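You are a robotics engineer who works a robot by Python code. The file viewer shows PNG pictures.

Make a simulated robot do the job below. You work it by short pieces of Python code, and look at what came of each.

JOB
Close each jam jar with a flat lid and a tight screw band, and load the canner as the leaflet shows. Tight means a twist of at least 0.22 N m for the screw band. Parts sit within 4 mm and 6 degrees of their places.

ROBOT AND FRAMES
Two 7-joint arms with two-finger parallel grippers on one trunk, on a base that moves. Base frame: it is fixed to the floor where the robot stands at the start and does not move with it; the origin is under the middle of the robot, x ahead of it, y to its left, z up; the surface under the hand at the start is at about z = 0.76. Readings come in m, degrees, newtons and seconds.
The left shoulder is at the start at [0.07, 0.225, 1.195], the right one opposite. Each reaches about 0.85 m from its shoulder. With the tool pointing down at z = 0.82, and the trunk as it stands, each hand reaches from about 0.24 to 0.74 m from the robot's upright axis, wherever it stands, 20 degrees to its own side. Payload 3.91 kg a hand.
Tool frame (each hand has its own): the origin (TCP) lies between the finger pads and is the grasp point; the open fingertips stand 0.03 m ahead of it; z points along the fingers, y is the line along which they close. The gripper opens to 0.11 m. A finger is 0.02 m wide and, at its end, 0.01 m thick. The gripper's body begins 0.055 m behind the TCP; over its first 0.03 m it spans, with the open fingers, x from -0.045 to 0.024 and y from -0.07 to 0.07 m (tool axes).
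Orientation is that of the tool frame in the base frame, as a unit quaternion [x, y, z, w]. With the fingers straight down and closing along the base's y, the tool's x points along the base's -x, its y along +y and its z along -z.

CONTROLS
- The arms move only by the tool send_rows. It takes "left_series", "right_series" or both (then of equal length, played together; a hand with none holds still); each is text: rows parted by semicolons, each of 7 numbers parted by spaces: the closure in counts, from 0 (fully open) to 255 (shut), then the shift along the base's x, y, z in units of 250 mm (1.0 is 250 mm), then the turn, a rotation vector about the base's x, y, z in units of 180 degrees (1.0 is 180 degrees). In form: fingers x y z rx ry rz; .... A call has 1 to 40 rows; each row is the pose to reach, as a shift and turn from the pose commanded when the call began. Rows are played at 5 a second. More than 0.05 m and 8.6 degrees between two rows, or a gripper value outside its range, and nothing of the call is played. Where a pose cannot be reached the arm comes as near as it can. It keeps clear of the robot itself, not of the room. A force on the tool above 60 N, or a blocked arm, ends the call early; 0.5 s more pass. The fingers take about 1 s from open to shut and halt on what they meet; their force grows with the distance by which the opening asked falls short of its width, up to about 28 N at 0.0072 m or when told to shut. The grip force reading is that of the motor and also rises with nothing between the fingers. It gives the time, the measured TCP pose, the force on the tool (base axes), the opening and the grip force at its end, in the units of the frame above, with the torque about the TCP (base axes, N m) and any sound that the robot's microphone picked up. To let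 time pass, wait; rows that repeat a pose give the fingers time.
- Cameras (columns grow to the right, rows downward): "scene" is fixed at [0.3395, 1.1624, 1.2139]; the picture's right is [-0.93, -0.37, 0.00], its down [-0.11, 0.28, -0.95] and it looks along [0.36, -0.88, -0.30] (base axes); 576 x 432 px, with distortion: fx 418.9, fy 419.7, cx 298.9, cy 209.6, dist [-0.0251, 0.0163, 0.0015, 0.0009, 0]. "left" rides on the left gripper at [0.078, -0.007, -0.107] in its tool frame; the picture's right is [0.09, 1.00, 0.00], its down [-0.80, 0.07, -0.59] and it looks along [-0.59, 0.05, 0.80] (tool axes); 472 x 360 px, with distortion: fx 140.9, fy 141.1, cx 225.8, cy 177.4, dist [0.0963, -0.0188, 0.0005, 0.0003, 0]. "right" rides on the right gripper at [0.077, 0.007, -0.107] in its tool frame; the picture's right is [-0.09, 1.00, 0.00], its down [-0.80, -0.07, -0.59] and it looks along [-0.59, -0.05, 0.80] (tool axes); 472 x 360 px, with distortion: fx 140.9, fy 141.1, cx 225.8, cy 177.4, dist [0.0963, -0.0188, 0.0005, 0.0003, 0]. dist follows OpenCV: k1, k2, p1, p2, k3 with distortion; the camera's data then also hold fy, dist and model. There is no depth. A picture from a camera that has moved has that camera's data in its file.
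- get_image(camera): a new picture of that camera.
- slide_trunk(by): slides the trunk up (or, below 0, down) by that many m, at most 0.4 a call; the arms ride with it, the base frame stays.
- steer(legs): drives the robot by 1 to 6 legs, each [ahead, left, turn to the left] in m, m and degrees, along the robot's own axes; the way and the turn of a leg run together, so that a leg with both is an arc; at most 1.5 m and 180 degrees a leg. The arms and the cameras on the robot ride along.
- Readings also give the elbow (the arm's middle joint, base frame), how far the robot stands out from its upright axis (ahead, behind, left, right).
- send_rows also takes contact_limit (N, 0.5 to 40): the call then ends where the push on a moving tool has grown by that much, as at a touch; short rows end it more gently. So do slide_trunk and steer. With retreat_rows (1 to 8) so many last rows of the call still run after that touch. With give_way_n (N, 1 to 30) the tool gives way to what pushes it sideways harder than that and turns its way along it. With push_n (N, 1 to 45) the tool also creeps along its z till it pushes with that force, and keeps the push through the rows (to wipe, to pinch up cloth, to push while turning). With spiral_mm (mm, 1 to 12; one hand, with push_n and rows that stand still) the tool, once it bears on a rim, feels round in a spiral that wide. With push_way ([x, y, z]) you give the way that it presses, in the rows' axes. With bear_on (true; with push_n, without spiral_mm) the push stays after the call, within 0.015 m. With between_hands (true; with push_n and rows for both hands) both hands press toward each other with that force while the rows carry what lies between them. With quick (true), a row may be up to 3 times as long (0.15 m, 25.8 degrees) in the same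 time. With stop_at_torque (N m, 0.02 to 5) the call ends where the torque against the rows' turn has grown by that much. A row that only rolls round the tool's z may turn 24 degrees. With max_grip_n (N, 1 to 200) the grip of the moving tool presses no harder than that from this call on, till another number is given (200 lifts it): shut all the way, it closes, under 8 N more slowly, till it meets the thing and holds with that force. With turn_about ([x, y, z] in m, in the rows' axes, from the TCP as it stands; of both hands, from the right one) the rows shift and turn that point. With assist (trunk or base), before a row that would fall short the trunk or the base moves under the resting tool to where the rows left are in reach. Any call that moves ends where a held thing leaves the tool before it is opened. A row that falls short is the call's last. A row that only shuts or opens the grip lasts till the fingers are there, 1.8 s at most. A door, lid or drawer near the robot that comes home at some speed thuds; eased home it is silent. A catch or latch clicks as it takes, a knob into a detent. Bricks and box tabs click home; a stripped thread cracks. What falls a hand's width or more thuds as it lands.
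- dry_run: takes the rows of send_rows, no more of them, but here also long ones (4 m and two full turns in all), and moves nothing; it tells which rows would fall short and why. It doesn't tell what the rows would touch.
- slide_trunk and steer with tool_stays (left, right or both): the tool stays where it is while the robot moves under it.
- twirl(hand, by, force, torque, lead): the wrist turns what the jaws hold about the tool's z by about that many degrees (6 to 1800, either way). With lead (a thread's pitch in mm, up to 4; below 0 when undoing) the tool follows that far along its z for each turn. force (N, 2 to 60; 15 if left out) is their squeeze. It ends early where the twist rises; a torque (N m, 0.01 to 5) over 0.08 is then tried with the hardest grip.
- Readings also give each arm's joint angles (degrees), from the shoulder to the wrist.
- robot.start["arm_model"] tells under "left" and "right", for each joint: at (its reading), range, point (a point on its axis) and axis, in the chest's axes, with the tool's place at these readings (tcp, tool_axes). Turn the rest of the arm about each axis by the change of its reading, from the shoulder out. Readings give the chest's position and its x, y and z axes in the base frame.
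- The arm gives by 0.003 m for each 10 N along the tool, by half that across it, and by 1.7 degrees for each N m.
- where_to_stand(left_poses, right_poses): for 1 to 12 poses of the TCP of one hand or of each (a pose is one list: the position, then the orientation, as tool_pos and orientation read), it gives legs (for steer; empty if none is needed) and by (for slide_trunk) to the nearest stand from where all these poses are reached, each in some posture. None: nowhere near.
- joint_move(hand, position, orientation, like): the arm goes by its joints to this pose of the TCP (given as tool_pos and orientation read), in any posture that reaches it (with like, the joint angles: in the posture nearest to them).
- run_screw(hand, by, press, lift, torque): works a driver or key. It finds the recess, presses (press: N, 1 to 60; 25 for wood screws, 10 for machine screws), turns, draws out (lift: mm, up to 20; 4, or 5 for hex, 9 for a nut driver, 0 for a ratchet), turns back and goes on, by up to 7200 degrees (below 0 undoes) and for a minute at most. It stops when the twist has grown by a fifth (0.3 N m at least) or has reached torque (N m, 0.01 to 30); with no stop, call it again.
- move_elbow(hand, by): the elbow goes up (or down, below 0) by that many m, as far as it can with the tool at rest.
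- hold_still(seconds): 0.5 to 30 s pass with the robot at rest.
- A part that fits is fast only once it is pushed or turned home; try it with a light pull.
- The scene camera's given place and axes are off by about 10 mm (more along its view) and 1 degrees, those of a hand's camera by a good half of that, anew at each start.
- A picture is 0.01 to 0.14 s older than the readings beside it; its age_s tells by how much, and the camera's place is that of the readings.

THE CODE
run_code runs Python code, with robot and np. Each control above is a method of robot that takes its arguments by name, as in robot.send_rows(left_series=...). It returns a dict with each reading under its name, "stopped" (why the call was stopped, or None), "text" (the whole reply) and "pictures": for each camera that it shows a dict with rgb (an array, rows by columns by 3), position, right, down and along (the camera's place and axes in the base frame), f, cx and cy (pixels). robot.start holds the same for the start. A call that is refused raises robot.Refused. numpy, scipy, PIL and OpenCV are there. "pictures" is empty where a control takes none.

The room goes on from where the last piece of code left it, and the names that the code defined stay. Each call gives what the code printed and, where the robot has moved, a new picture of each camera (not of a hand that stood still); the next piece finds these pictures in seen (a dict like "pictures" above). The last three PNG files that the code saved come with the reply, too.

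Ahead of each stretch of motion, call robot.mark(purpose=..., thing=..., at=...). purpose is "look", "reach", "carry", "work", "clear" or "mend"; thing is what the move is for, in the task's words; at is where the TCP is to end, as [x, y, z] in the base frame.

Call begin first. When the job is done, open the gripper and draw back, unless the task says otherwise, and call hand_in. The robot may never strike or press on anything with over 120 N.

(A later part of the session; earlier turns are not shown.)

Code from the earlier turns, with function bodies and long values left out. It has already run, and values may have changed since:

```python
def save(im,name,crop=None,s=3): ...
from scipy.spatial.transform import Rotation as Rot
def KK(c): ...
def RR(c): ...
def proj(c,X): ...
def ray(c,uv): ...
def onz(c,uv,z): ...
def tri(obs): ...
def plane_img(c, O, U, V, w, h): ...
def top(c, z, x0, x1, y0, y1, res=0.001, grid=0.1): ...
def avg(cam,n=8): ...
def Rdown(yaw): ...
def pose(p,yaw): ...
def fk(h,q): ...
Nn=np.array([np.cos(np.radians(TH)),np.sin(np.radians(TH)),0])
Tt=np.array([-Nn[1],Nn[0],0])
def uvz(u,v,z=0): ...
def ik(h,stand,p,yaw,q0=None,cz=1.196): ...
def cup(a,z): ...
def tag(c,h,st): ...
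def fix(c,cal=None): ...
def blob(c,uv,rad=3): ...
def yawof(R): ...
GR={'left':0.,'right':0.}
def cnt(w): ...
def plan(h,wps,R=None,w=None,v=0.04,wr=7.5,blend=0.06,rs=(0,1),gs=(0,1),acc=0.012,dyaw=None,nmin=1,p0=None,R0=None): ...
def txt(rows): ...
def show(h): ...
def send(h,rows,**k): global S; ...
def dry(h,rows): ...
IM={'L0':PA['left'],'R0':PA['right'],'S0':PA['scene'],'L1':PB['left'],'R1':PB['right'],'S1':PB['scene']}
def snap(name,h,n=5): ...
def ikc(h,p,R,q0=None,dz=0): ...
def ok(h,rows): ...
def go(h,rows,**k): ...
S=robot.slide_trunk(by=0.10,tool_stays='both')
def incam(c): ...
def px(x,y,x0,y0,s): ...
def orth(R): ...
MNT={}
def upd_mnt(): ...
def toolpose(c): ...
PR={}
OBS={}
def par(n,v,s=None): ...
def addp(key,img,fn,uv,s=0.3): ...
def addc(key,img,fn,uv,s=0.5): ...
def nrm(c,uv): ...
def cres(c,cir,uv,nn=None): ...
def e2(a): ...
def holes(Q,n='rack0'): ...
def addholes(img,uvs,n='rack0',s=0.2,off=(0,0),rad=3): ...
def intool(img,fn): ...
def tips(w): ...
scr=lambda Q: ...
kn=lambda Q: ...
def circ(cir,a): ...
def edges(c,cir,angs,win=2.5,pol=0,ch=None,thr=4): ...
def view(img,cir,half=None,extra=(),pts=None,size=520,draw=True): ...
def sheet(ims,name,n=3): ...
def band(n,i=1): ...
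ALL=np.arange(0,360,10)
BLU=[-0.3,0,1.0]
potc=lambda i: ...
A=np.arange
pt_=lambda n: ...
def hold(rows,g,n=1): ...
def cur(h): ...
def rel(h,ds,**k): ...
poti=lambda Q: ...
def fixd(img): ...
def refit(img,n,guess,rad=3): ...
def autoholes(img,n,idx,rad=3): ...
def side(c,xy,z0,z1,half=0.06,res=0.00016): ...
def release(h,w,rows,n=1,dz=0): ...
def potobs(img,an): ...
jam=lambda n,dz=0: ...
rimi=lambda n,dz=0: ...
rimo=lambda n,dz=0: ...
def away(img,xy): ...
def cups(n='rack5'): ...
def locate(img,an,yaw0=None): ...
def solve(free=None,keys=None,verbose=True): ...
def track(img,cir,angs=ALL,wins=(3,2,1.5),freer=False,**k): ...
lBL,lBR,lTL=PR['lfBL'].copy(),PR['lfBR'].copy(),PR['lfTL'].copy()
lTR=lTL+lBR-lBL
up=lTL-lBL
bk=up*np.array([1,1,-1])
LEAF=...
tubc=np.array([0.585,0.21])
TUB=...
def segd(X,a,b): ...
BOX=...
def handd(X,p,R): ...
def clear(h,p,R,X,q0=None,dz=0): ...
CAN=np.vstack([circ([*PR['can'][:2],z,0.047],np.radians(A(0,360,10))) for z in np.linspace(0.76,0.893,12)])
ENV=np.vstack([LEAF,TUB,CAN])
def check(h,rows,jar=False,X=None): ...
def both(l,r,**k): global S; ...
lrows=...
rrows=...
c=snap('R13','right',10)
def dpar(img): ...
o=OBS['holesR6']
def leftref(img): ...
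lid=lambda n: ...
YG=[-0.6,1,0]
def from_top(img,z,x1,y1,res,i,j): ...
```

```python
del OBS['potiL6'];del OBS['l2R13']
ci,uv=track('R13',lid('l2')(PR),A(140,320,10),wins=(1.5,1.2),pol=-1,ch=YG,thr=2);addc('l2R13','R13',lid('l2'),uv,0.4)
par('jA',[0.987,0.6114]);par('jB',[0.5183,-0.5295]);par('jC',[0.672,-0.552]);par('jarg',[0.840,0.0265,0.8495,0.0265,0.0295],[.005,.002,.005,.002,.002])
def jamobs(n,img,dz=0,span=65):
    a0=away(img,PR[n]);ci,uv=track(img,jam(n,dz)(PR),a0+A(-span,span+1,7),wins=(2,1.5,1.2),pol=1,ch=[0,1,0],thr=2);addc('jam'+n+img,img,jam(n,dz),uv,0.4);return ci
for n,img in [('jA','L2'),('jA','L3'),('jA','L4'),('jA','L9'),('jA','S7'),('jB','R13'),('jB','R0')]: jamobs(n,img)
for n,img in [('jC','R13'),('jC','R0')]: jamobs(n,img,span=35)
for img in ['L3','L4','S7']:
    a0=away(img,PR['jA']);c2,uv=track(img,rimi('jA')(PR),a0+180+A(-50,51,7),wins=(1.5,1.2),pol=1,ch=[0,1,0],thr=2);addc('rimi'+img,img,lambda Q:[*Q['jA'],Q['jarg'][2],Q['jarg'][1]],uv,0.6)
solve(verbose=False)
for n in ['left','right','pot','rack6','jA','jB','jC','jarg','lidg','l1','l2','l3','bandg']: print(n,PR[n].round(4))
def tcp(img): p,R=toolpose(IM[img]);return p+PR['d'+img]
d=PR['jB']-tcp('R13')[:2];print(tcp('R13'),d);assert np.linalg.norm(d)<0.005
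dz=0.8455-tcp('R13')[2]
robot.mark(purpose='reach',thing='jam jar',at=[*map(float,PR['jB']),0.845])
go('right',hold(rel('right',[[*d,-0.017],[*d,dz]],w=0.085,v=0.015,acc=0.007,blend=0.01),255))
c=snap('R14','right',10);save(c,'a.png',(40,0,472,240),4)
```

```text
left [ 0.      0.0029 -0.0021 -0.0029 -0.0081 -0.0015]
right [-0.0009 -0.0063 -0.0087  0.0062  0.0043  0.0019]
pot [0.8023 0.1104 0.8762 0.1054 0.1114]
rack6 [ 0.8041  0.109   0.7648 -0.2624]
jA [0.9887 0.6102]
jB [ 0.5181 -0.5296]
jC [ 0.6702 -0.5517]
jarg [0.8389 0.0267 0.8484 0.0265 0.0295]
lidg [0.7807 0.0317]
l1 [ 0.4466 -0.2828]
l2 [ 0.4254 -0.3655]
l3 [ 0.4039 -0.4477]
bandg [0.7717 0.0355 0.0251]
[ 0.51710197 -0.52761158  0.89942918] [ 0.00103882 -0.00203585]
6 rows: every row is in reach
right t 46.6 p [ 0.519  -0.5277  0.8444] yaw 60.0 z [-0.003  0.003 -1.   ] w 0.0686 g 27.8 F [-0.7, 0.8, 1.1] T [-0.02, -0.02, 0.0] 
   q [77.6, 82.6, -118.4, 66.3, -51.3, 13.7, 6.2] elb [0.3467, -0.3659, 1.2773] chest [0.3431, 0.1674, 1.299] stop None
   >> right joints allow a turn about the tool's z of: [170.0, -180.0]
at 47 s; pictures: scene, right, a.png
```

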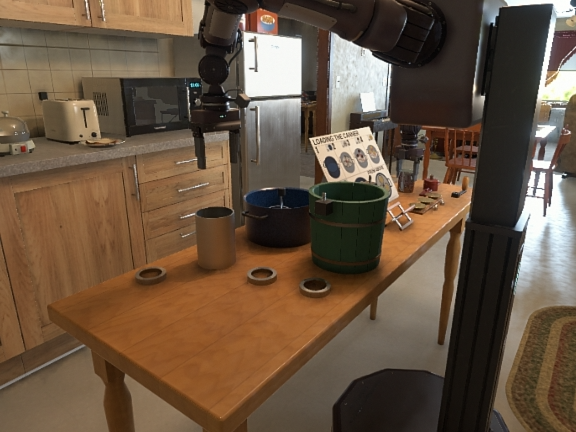

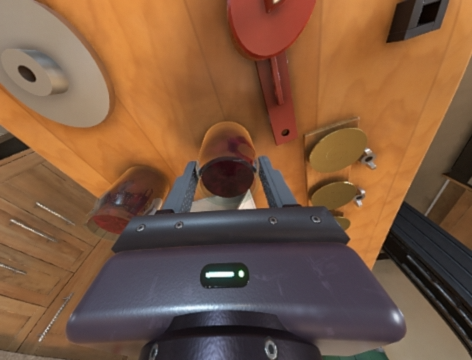

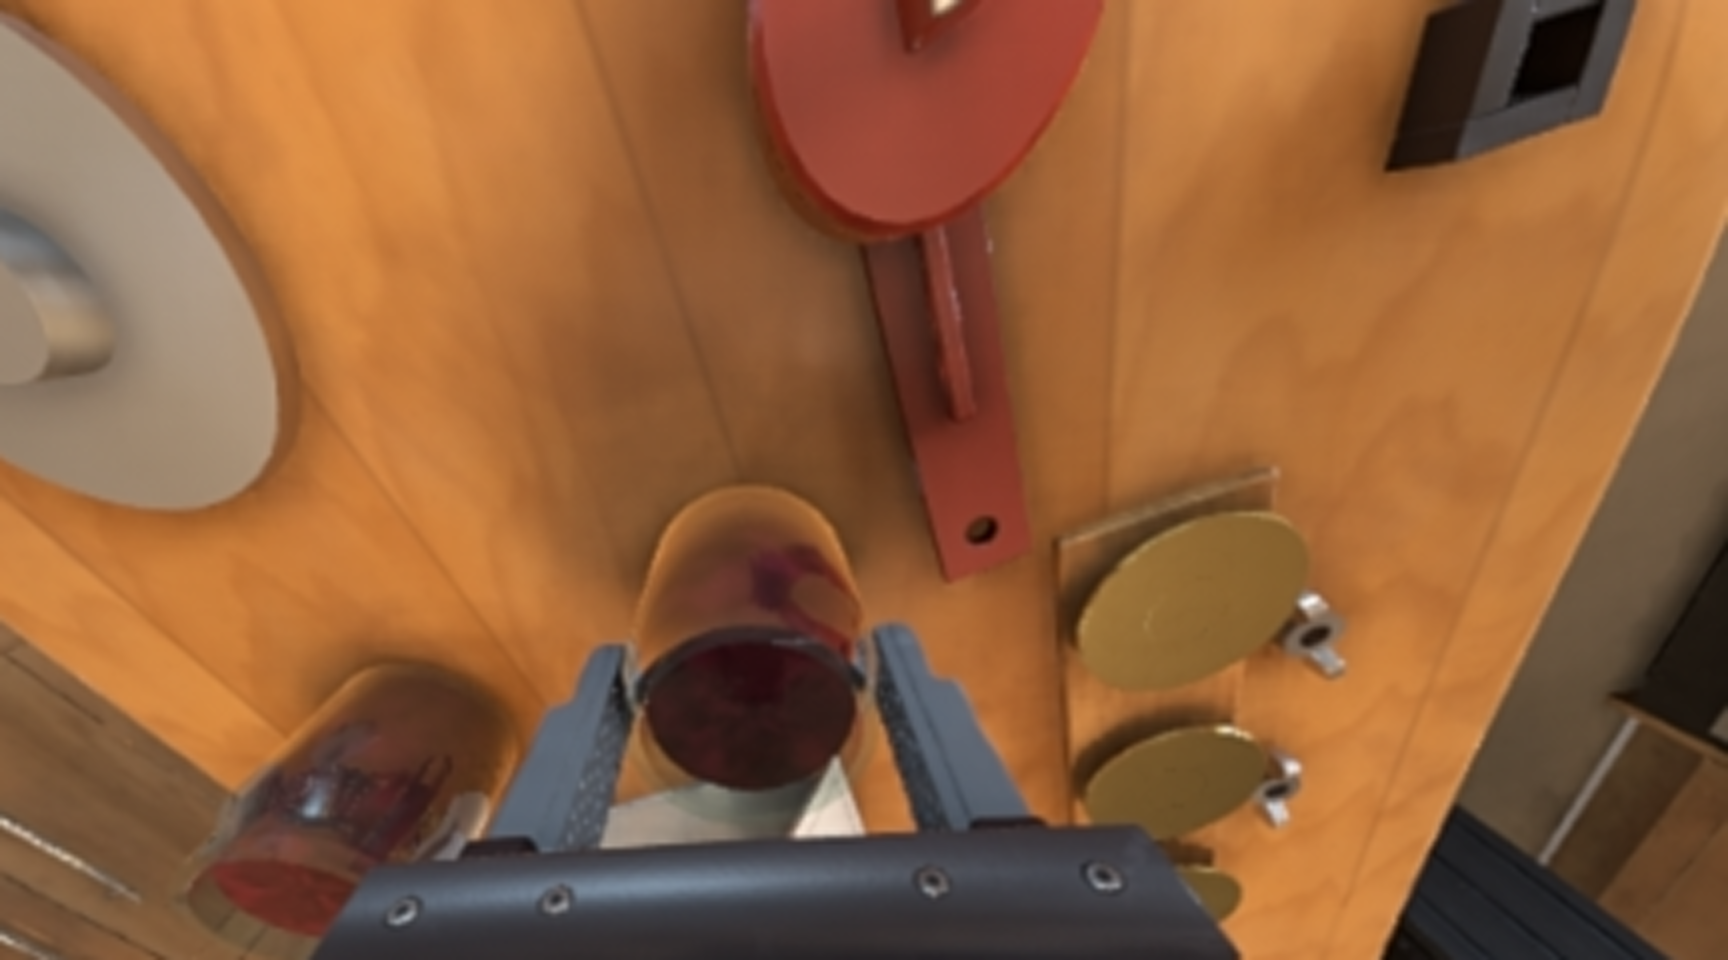

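```python
dpar('R14')
for n,an_ in [('l3',ALL),('l2',A(140,340,10))]:
    ci,uv=track('R14',lid(n)(PR),an_,wins=(2,1.2),pol=-1,ch=YG,thr=2);addc(n+'R14','R14',lid(n),uv,0.4)
for n,u in [('wn1',(1277,788)),('wn2',(1314,633)),('rb',(981,529))]: addp(n+'2','R14',pt_(n),px(*u,40,0,4),0.4)
par('jB2',PR['jB']);jamobs('jB2','R14',span=55)
solve(verbose=False)
for n in ['right','jB2','lidg','dR14']: print(n,PR[n].round(4))
Rt=toolpose(IM['R14'])[1];inh=Rt.T@(np.r_[PR['jB2'],0.758]-tcp('R14'));print('jar bottom in hand',inh.round(4))
cB,cL,cR=cups('rack6');o=(cB-PR['rack6'][:2])/0.052
tg=cB-Rdown(-10).apply(inh)[:2]
rows=plan('right',[[0.517,-0.526,0.95],[0.545,-0.33,0.965],[0.60,-0.13,0.985],[0.70,0.035,1.012],[*(tg+0.007*o),1.012],[*(tg+0.007*o),0.92],[*(tg+0.001*o),0.878]],Rdown(-10),v=0.032,acc=0.007,blend=[0.05,0.08,0.08,0.06,0.03,0.02],rs=(0.2,0.8))
assert check('right',rows,jar=True)>0.02
robot.mark(purpose='carry',thing='jam jar',at=[*map(float,tg),0.853])
go('right',rows)
c=snap('R15','right',10);snap('L15','left',10);save(c,'a.png',(90,0,370,220),5);save(IM['L15'],'b.png',(0,0,240,200),5)
```

```text
right [-0.0009 -0.0063 -0.0089  0.0064  0.0043  0.0015]
jB2 [ 0.5191 -0.5295]
lidg [0.7811 0.0316]
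dR14 [ 0.0006 -0.0009 -0.0002]
jar bottom in hand [ 0.0008 -0.0004  0.0861]
clearance {'hand': (0.04, 7), 'flange': (0.086, 0), 'j6': (0.11, 0), 'fore': (0.134, 0), 'jar': (0.027, 6)}
35 rows: every row is in reach
right t 54.7 p [0.857  0.0935 0.878 ] yaw -9.9 z [ 0.    -0.005 -1.   ] w 0.0686 g 27.7 F [-0.4, 0.2, -4.1] T [0.0, -0.01, -0.03] 
   q [85.2, -6.0, -117.9, 57.3, -64.0, 9.9, 154.1] elb [0.6546, -0.081, 1.2648] chest [0.3456, 0.1705, 1.2978] stop None
   >> right joints allow a turn about the tool's z of: [40.0, -350.0]
at 55 s; pictures: scene, right, a.png, b.png
```

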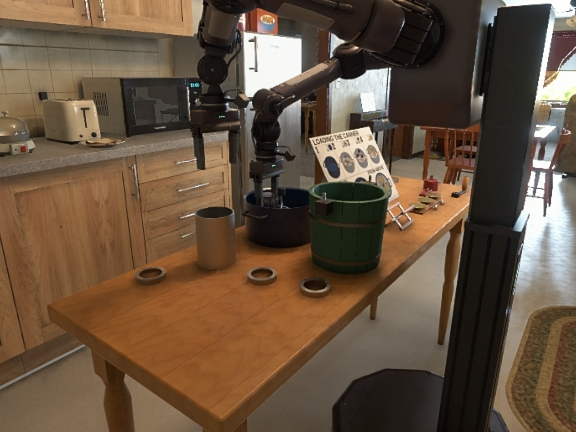

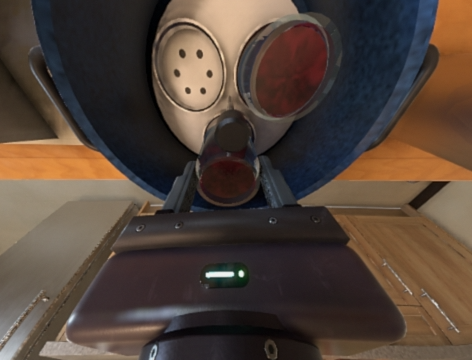

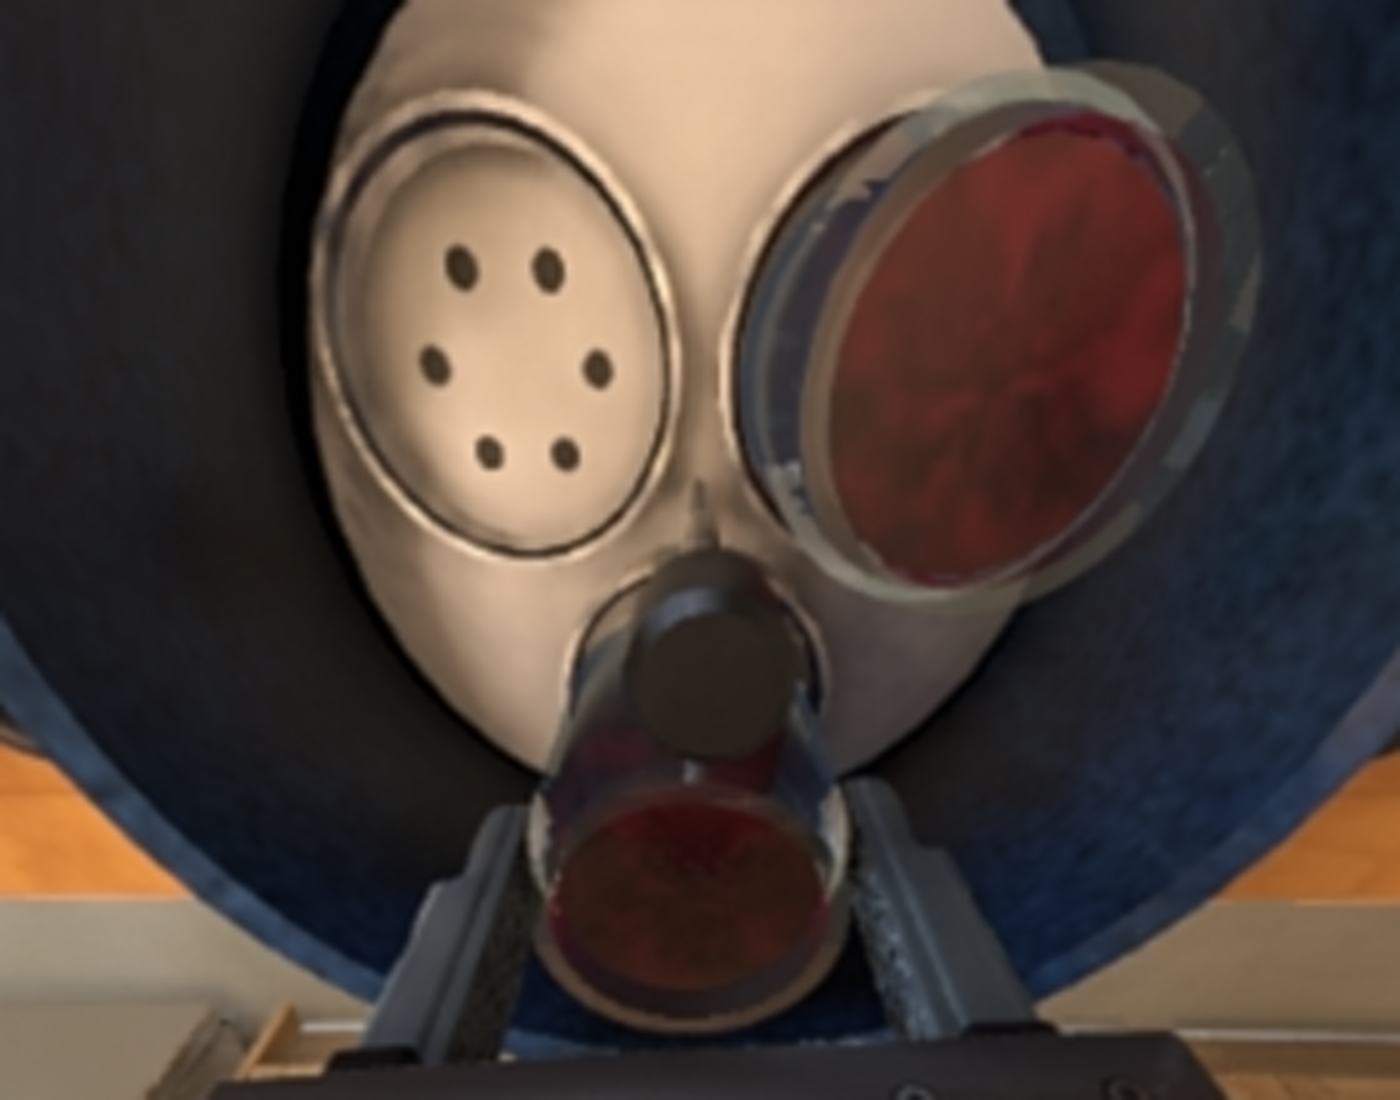

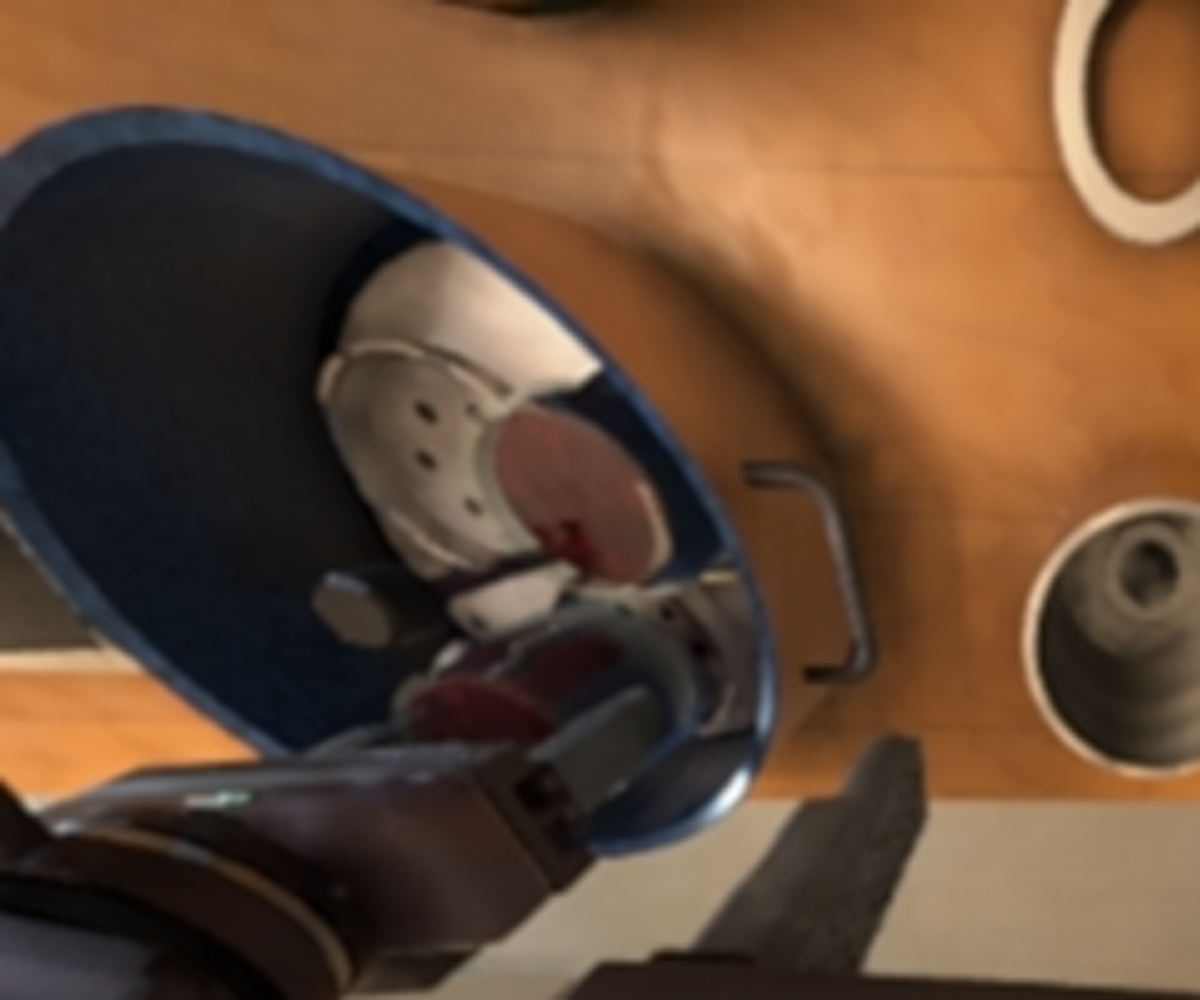

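```python
dpar('R15');dpar('L15');leftref('L15');potobs('L15',np.r_[A(30,60,5),A(100,235,5),A(-80,-40,5)])
potobs('R15',np.r_[A(10,55,4),A(96,125,4),A(-150,-125,4),A(-80,-35,4)])
addholes('R15',[px(x,y,90,0,5) for x,y in [(462,268),(548,270),(598,368),(565,453),(489,453),(435,365)]],'rack6',rad=7)
par('knob2',[0.903,0.011],0.005)
knc=lambda n:(lambda Q:[*Q[n][:2],*Q['knob2']])
addp('kn15','R15',lambda Q:[[*Q['rack6'][:2],Q['knob2'][0]]],px(714,688,90,0,5),1.0)
addp('knL13','L13',lambda Q:[[*Q['rack6'][:2],Q['knob2'][0]]],px(362,616,0,0,5),0.6)
par('jL',cL);par('jB3',[0.857,0.0935]);DZ=0.0077
ci,uv=track('R15',rimo('jL',DZ)(PR),A(40,200,6),wins=(4,2.5,1.5),pol=0,thr=1.5,freer=True);print('jar A outer rim far',ci,len(uv));uvA=uv
c2,uv2=track('R15',rimi('jL',DZ)(PR),A(-140,0,6),wins=(3,2,1.5),pol=1,ch=[0,1,0],thr=1.5,freer=True);print('inner near',c2)
addc('rimoL15','R15',rimo('jL',DZ),uv,0.6);addc('rimiL15','R15',rimi('jL',DZ),uv2,0.6);jamobs('jL','L13',DZ);jamobs('jL','L15',DZ);jamobs('jL','R15',DZ)
solve(verbose=False)
for n in ['left','right','pot','rack6','jL','jarg','knob2','dR15']: print(n,PR[n].round(4))
Rt=toolpose(IM['R15'])[1];jb=tcp('R15')+Rt@inh;cB,cL,cR=cups('rack6');print('tcp',tcp('R15'),'bottom',jb,'cups',cB,cL,cR)
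zt=tcp('R15')[2]-tcp('R14')[2]+PR['jarg'][2]
c3,uv3=track('R15',[*tcp('R15')[:2],zt,PR['jarg'][4]],A(-80,60,6),wins=(2,1.5),pol=-1,ch=[1,0,0],thr=2);print('held rim',c3)
sheet([view(fixd('R15'),rimo('jL',DZ)(PR),0.05,extra=[rimi('jL',DZ)(PR),jam('jL',DZ)(PR)],pts=uvA,size=600),view(fixd('R15'),[*cB,0.780,0.040],0.06,extra=[[jb[0],jb[1],jb[2]+.005,0.035]],size=600),view(fixd('R15'),c3,0.05,size=600)],'a.png')
```

```text
R15 [15 14 13 12 17 16] [0.5 0.3 0.4 0.5 0.6 0.5]
jar A outer rim far [0.79111202 0.15997425 0.85635896 0.03029433] 24
inner near [0.79108252 0.15949191 0.85635896 0.02632567]
left [ 0.0001  0.0028 -0.0021 -0.003  -0.0078 -0.0017]
right [-0.0009 -0.0064 -0.0087  0.0062  0.0044  0.0015]
pot [0.8022 0.1104 0.8763 0.1054 0.1115]
rack6 [ 0.8039  0.1099  0.766  -0.2649]
jL [0.7912 0.1604]
jarg [0.8388 0.0265 0.848  0.0267 0.0306]
knob2 [0.9037 0.011 ]
dR15 [0.     0.0006 0.0004]
tcp [0.8570062  0.09390956 0.8782841 ] bottom [0.85619669 0.09313919 0.79218333] cups [0.85405236 0.09628862] [0.79059336 0.16013604] [0.76702937 0.07325522]
held rim [0.85712871 0.09365282 0.88241878 0.0305743 ]
at 55 s; pictures: a.png
```

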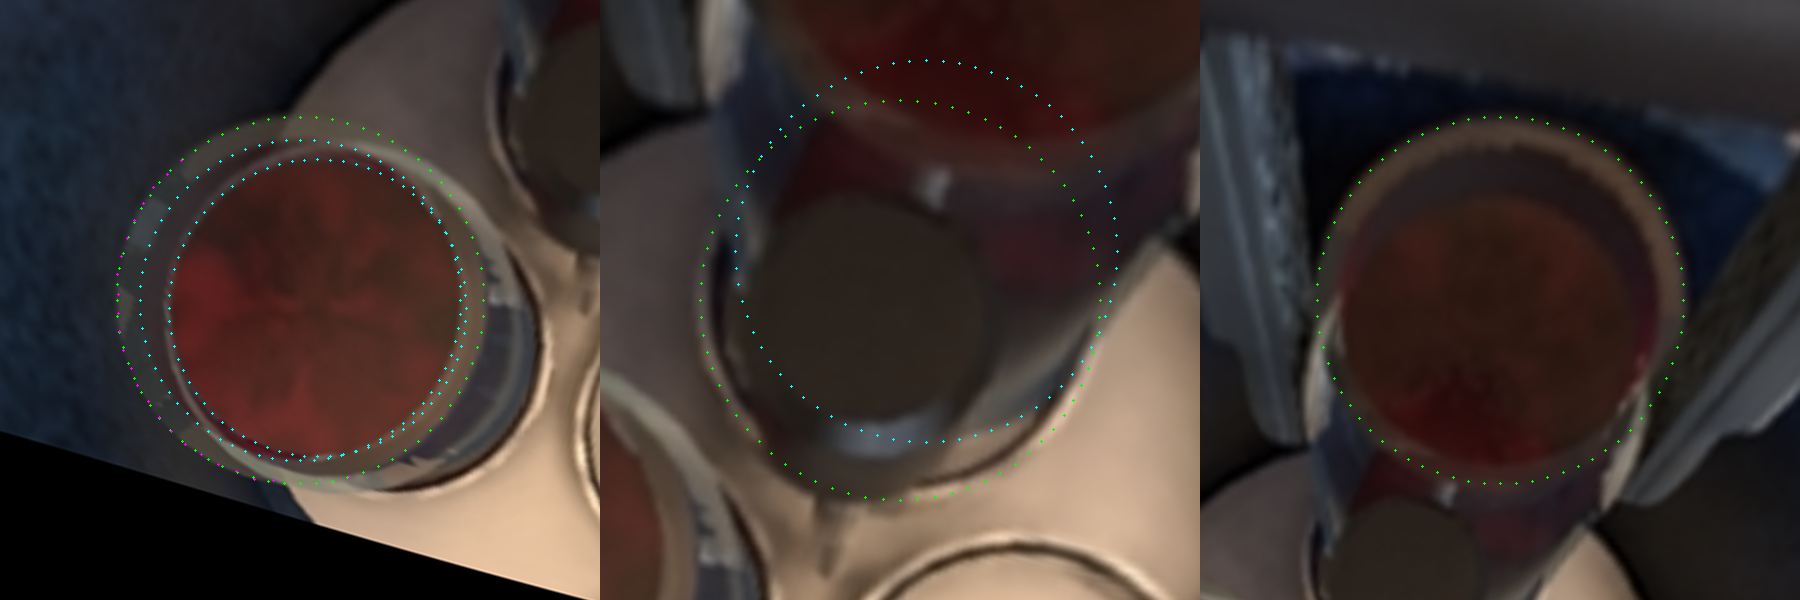

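```python
d=np.array([-0.0024,0.0028])
send('right',rel('right',[[*d,-0.005],[*d,-0.032]],v=0.003,acc=0.003,blend=0.002),contact_limit=4)
c=snap('R16','right',10);dpar('R16')
def rackfit(img,n,g,an_):
    potobs(img,an_);par(n,PR[g],[.003,.003,.0003,.02]);autoholes(img,n,np.arange(12,18),rad=7)
    ci,uv=track(img,[*PR[n][:3],0.099],np.r_[A(20,50,5),A(-110,-50,5),A(-185,-160,5)],wins=(3,1.5),pol=-1,thr=3);addc('plate'+img,img,lambda Q:[*Q[n][:3],0.099],uv,0.4)
    solve([n,'d'+img],['poto'+img,'holes'+img,'plate'+img])
rackfit('R16','rack7','rack6',np.r_[A(30,55,4),A(96,115,4),A(-140,-125,4),A(-80,-55,4)]);print(tcp('R16'),cups('rack7'))
save(c,'a.png',(90,0,370,220),5)
```

```text
right t 57.6 p [0.8535 0.0969 0.8516] yaw -9.9 z [-0.001 -0.004 -1.   ] w 0.0686 g 27.8 F [-0.5, -0.2, -2.6] T [0.04, 0.0, 0.03] 
   q [80.4, -7.1, -116.4, 53.0, -63.9, 6.6, 151.1] elb [0.6542, -0.0766, 1.2391] chest [0.3454, 0.1707, 1.2983] stop stopped in row 12 (right hand): the force on the tool changed by as much as was asked; the commanded pose now lies on the row's line, as far along as the tool got
   >> right joints allow a turn about the tool's z of: [80.0, -340.0]
   >> stopped in row 12 (right hand): the force on the tool changed by as much as was asked; the commanded pose now lies on the row's line, as far along as the tool got
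R16 [12 13 14 15 16 17] [0.6 0.6 0.8 0.8 0.6 0.7]
rack7 [ 0.8033  0.1105  0.7656 -0.2661] +- [0.6 0.3 0.2 3.2]
dR16 [-0.0012  0.0003 -0.0001] +- [0.6 0.2 0.2]
{'potoR16': 0.3, 'holesR16': 0.09, 'plateR16': 0.19}
[0.85307732 0.09726347 0.85135045] [array([0.85346745, 0.09681987]), array([0.79008538, 0.16074366]), array([0.76641679, 0.07389128])]
at 58 s; pictures: scene, right, a.png
```

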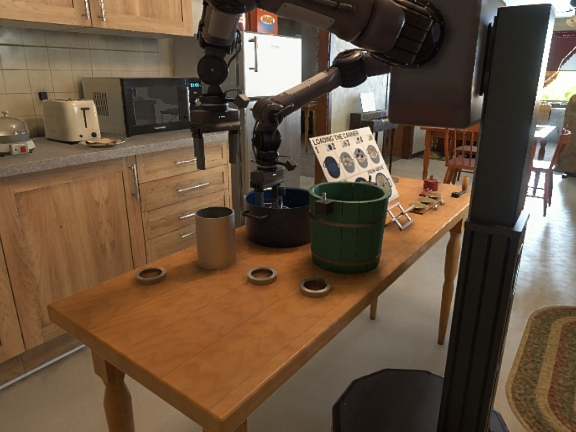

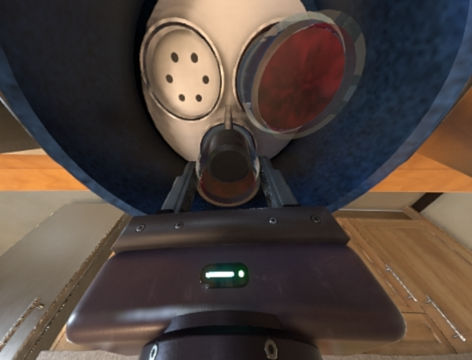

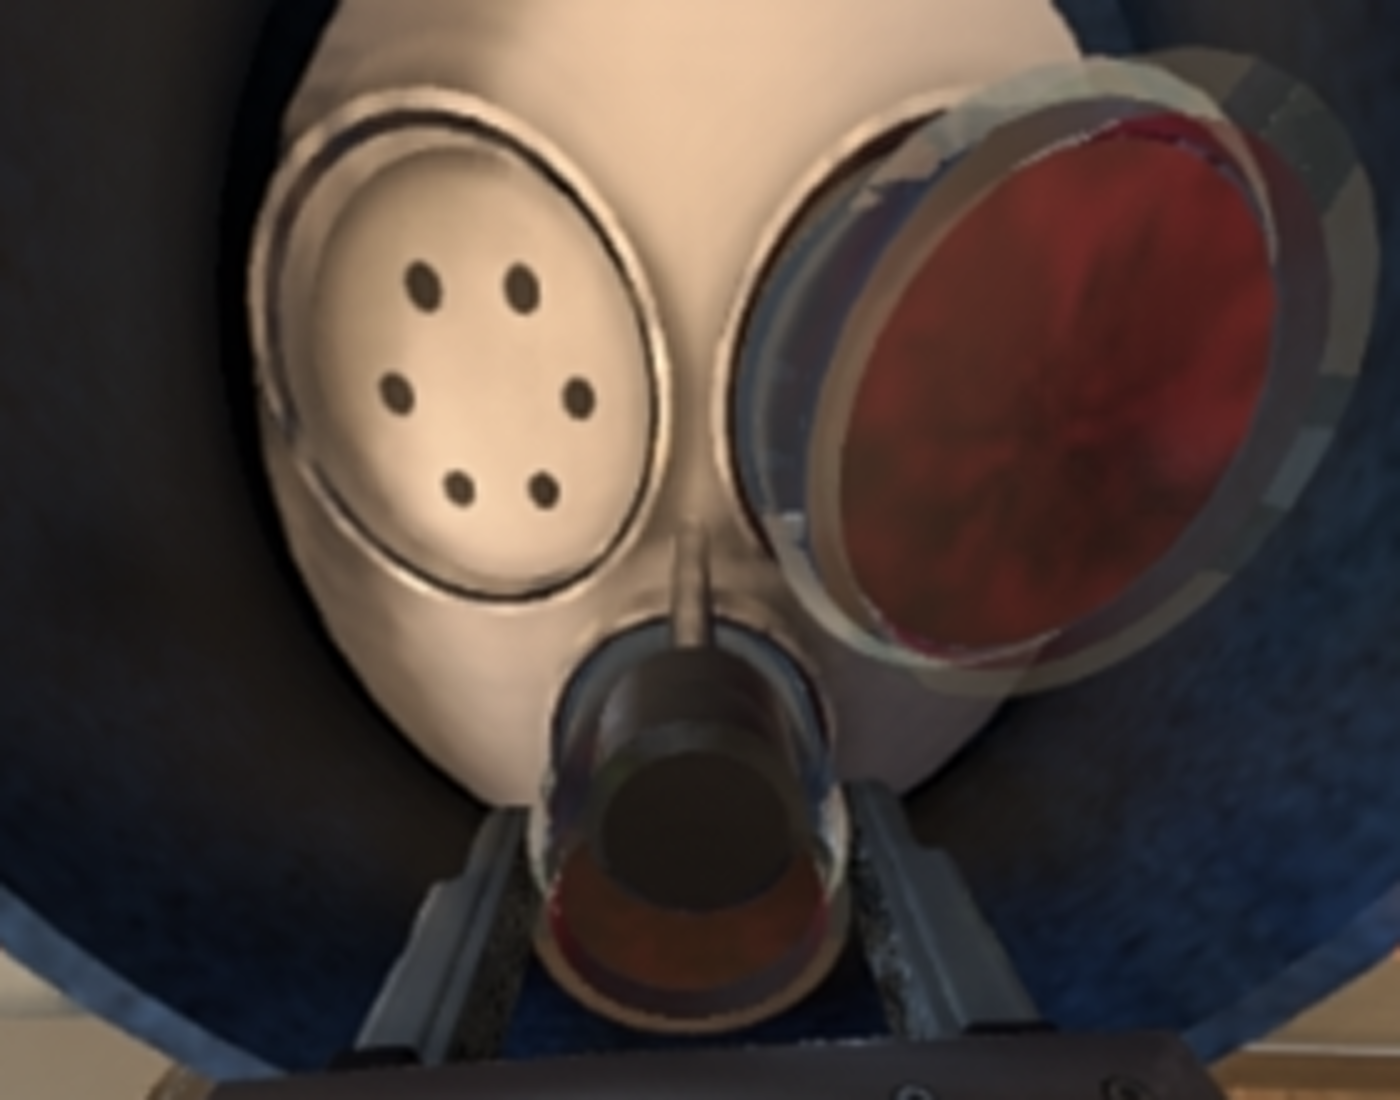

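```python
lBL,lBR,lTL=PR['lfBL'].copy(),PR['lfBR'].copy(),PR['lfTL'].copy();lTR=lTL+lBR-lBL;print(lTR,proj(fixd('S4'),[lTR]),px(1034,425,110,20,4))
up=lTL-lBL;bk=up*np.array([1,1,-1])
LEAF=np.array([lBL+(lBR-lBL)*s+up*t for s in np.linspace(0,1,60) for t in np.linspace(0,1,45)]+[lTL+(lBR-lBL)*s+bk*t for s in np.linspace(0,1,60) for t in np.linspace(0,1,45)]);ENV=np.vstack([LEAF,TUB,CAN])
GR['right']=cnt(0.086);jC=PR['jC']
rows=release('right',0.086,plan('right',[[0.854,0.097,0.965],[0.69,0.03,0.965],[0.595,-0.13,0.965],[0.52,-0.40,0.955],[0.53,-0.54,0.945],[jC[0],jC[1]-0.01,0.94],[jC[0],jC[1]-0.001,0.905]],Rdown(75),blend=[0.02,0.06,0.08,0.07,0.07,0.03],rs=(0.2,0.8),v=0.045))
assert check('right',rows)>0.018
robot.mark(purpose='reach',thing='jam jar',at=[*map(float,jC),0.866])
go('right',rows)
c=snap('R17','right',10);snap('L17','left',10);snap('S17','scene');save(c,'a.png',(40,0,472,260),4);save(IM['S17'],'b.png',(300,60,460,220),6)
```

```text
[ 0.67939491 -0.48072408  1.02359659] [[368.1609983  126.01429791]] [368.125 125.875]
clearance {'hand': (0.025, 26), 'flange': (0.029, 26), 'j6': (0.051, 26), 'fore': (0.09, 26)}
27 rows: every row is in reach
right t 64.5 p [ 0.6699 -0.5512  0.9073] yaw 75.1 z [ 0.003  0.003 -1.   ] w 0.0856 g 0.0 F [-0.2, -0.8, 0.7] T [-0.01, 0.01, 0.02] 
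   q [80.7, 54.7, -115.2, 30.7, -66.8, 24.7, -15.4] elb [0.4893, -0.3363, 1.2608] chest [0.3436, 0.1673, 1.2997] stop None
   >> right joints allow a turn about the tool's z of: [210.0, -170.0]
at 64 s; pictures: scene, right, a.png, b.png
```

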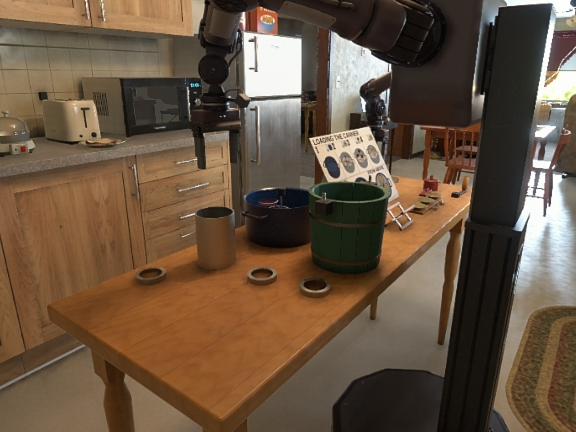

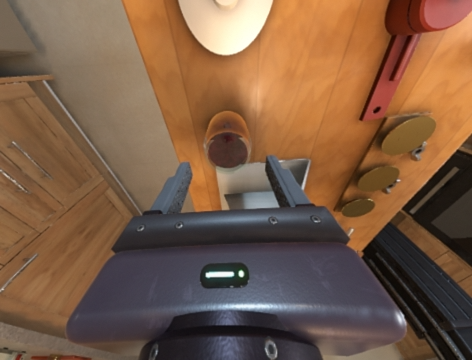

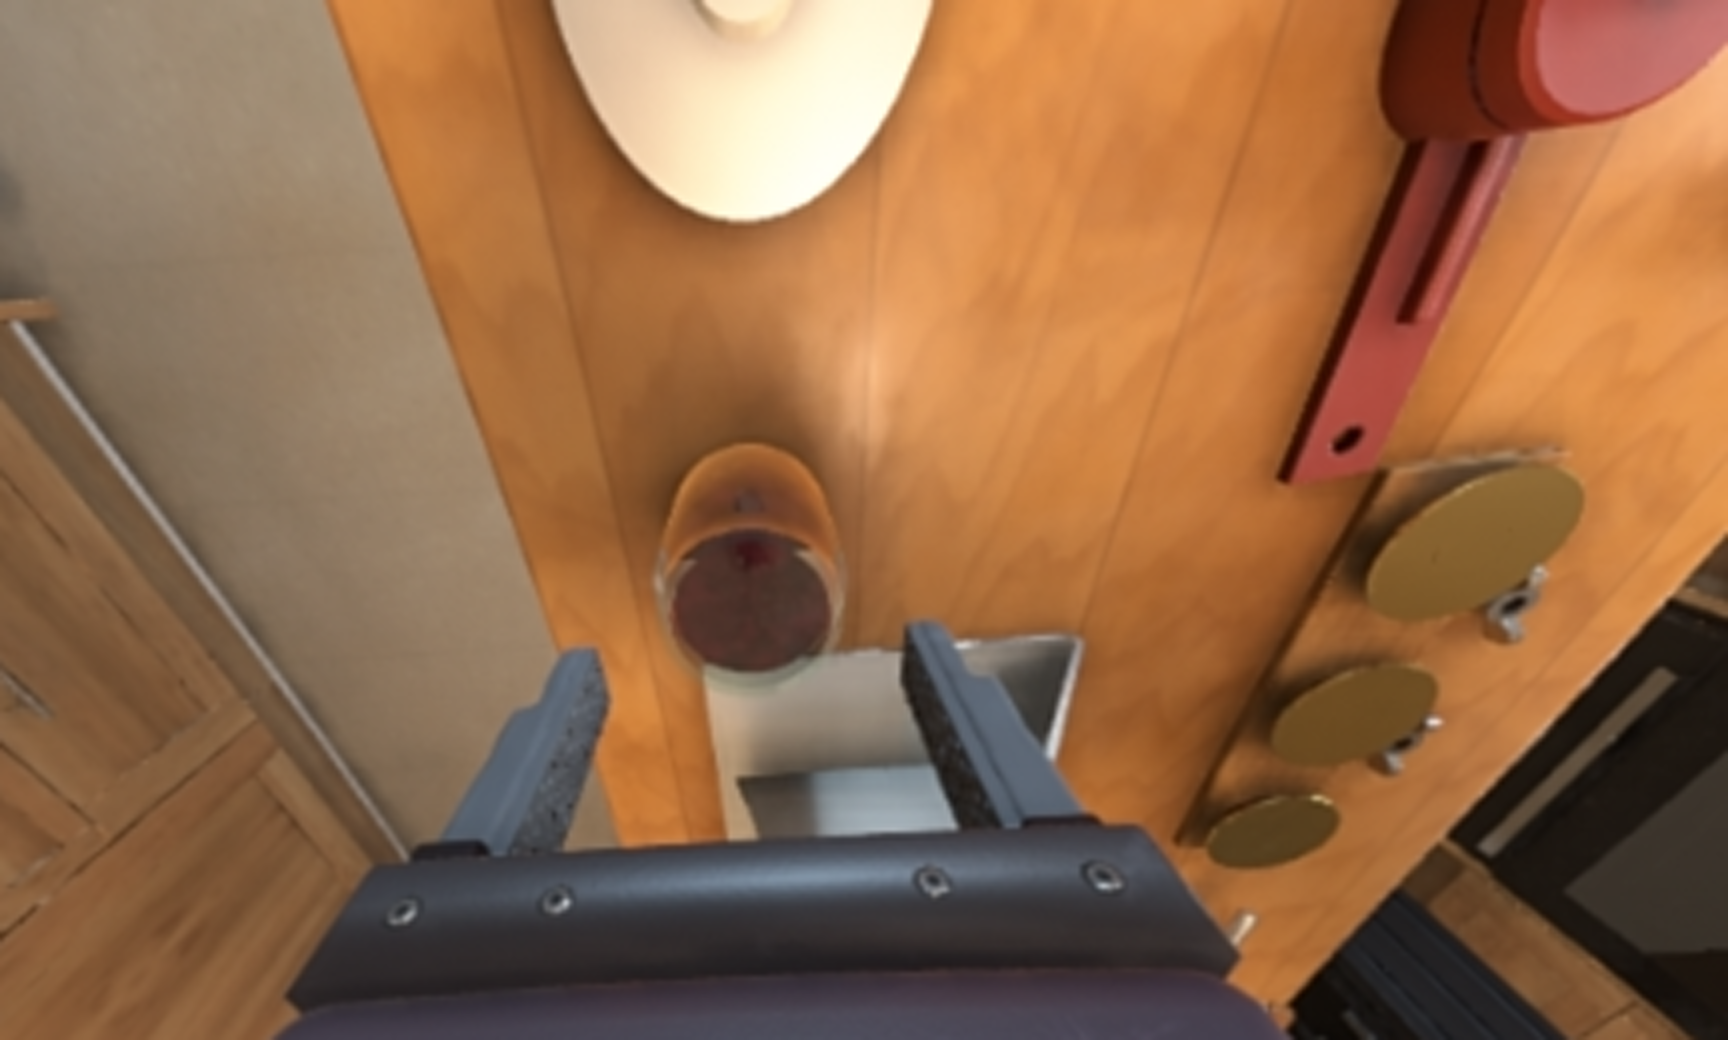

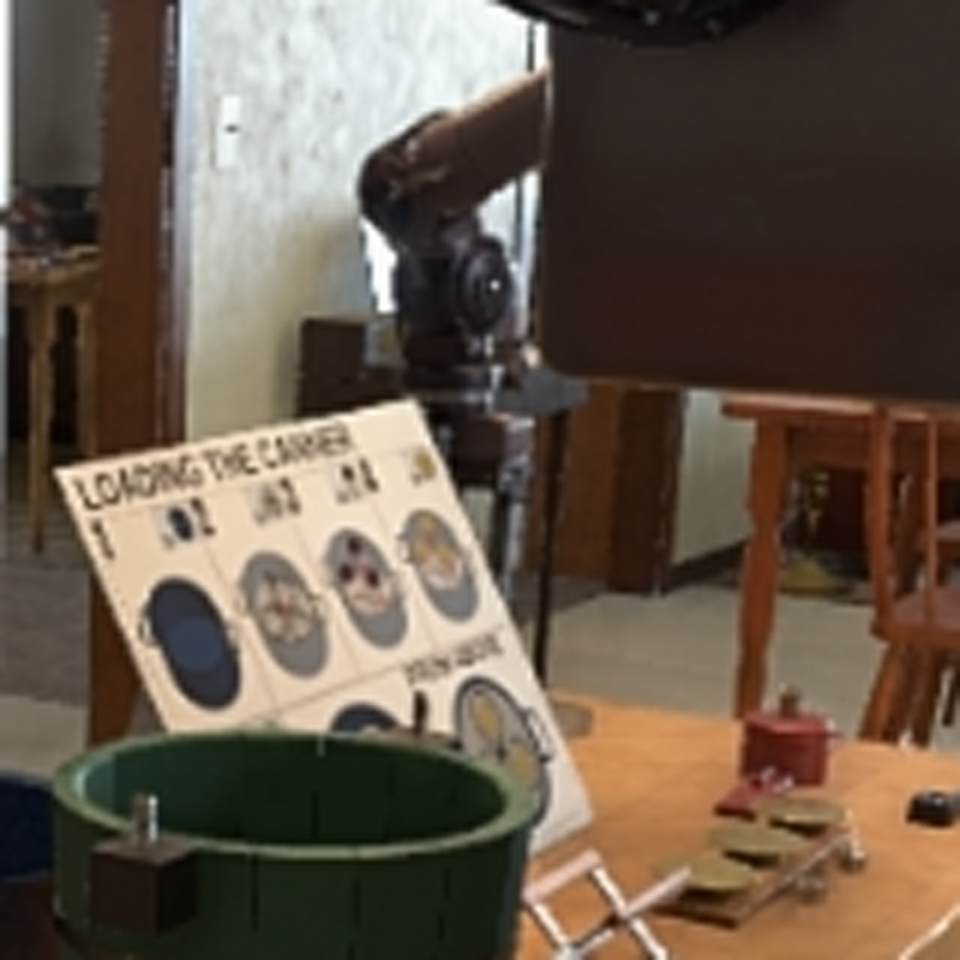

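```python
dpar('R17')
for n in ['l1','l2','l3']:
    ci,uv=track('R17',lid(n)(PR),A(-130,131,10),wins=(2,1.2),pol=-1,ch=YG,thr=2);addc(n+'R17','R17',lid(n),uv,0.4)
addp('rb3','R17',pt_('rb'),px(1348,438,40,0,4),0.4);addp('lfBR17','R17',pt_('lfBR'),px(1083,638,40,0,4),.8)
jamobs('jC','R17')
solve(verbose=False)
for n in ['right','jC','lidg','l1','l2','l3','dR17']: print(n,PR[n].round(4))
d=PR['jC']-tcp('R17')[:2];print(tcp('R17'),d);assert np.linalg.norm(d)<0.005
rows=hold(rel('right',[[*d,-0.014],[*d,0.8662-tcp('R17')[2]]],w=0.076,v=0.012,acc=0.006,blend=0.01),255)
assert check('right',rows)>0.015
go('right',rows)
c=snap('R18','right',10);snap('S18','scene');save(c,'a.png',(40,0,472,260),4);save(IM['S18'],'b.png',(300,60,460,220),5)
```

```text
right [-0.0009 -0.0064 -0.0095  0.0075  0.0043  0.0012]
jC [ 0.6708 -0.5504]
lidg [0.7812 0.0316]
l1 [ 0.4462 -0.2825]
l2 [ 0.4251 -0.3646]
l3 [ 0.4037 -0.4465]
dR17 [ 0.0002 -0.0012  0.0004]
[ 0.67013004 -0.55198285  0.90812391] [0.00066392 0.00159637]
clearance {'hand': (0.023, 1), 'flange': (0.027, 1), 'j6': (0.026, 5), 'fore': (0.048, 5)}
6 rows: every row is in reach
right t 67.0 p [ 0.6703 -0.5517  0.8639] yaw 75.2 z [ 0.002  0.    -1.   ] w 0.0619 g 28.5 F [1.1, -1.8, 1.6] T [-0.04, -0.04, -0.03] 
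   q [73.2, 48.1, -118.8, 21.1, -60.2, 32.5, -12.8] elb [0.506, -0.3196, 1.2272] chest [0.3448, 0.1676, 1.2971] stop None
   >> right joints allow a turn about the tool's z of: [190.0, -180.0]
at 67 s; pictures: scene, right, a.png, b.png
```

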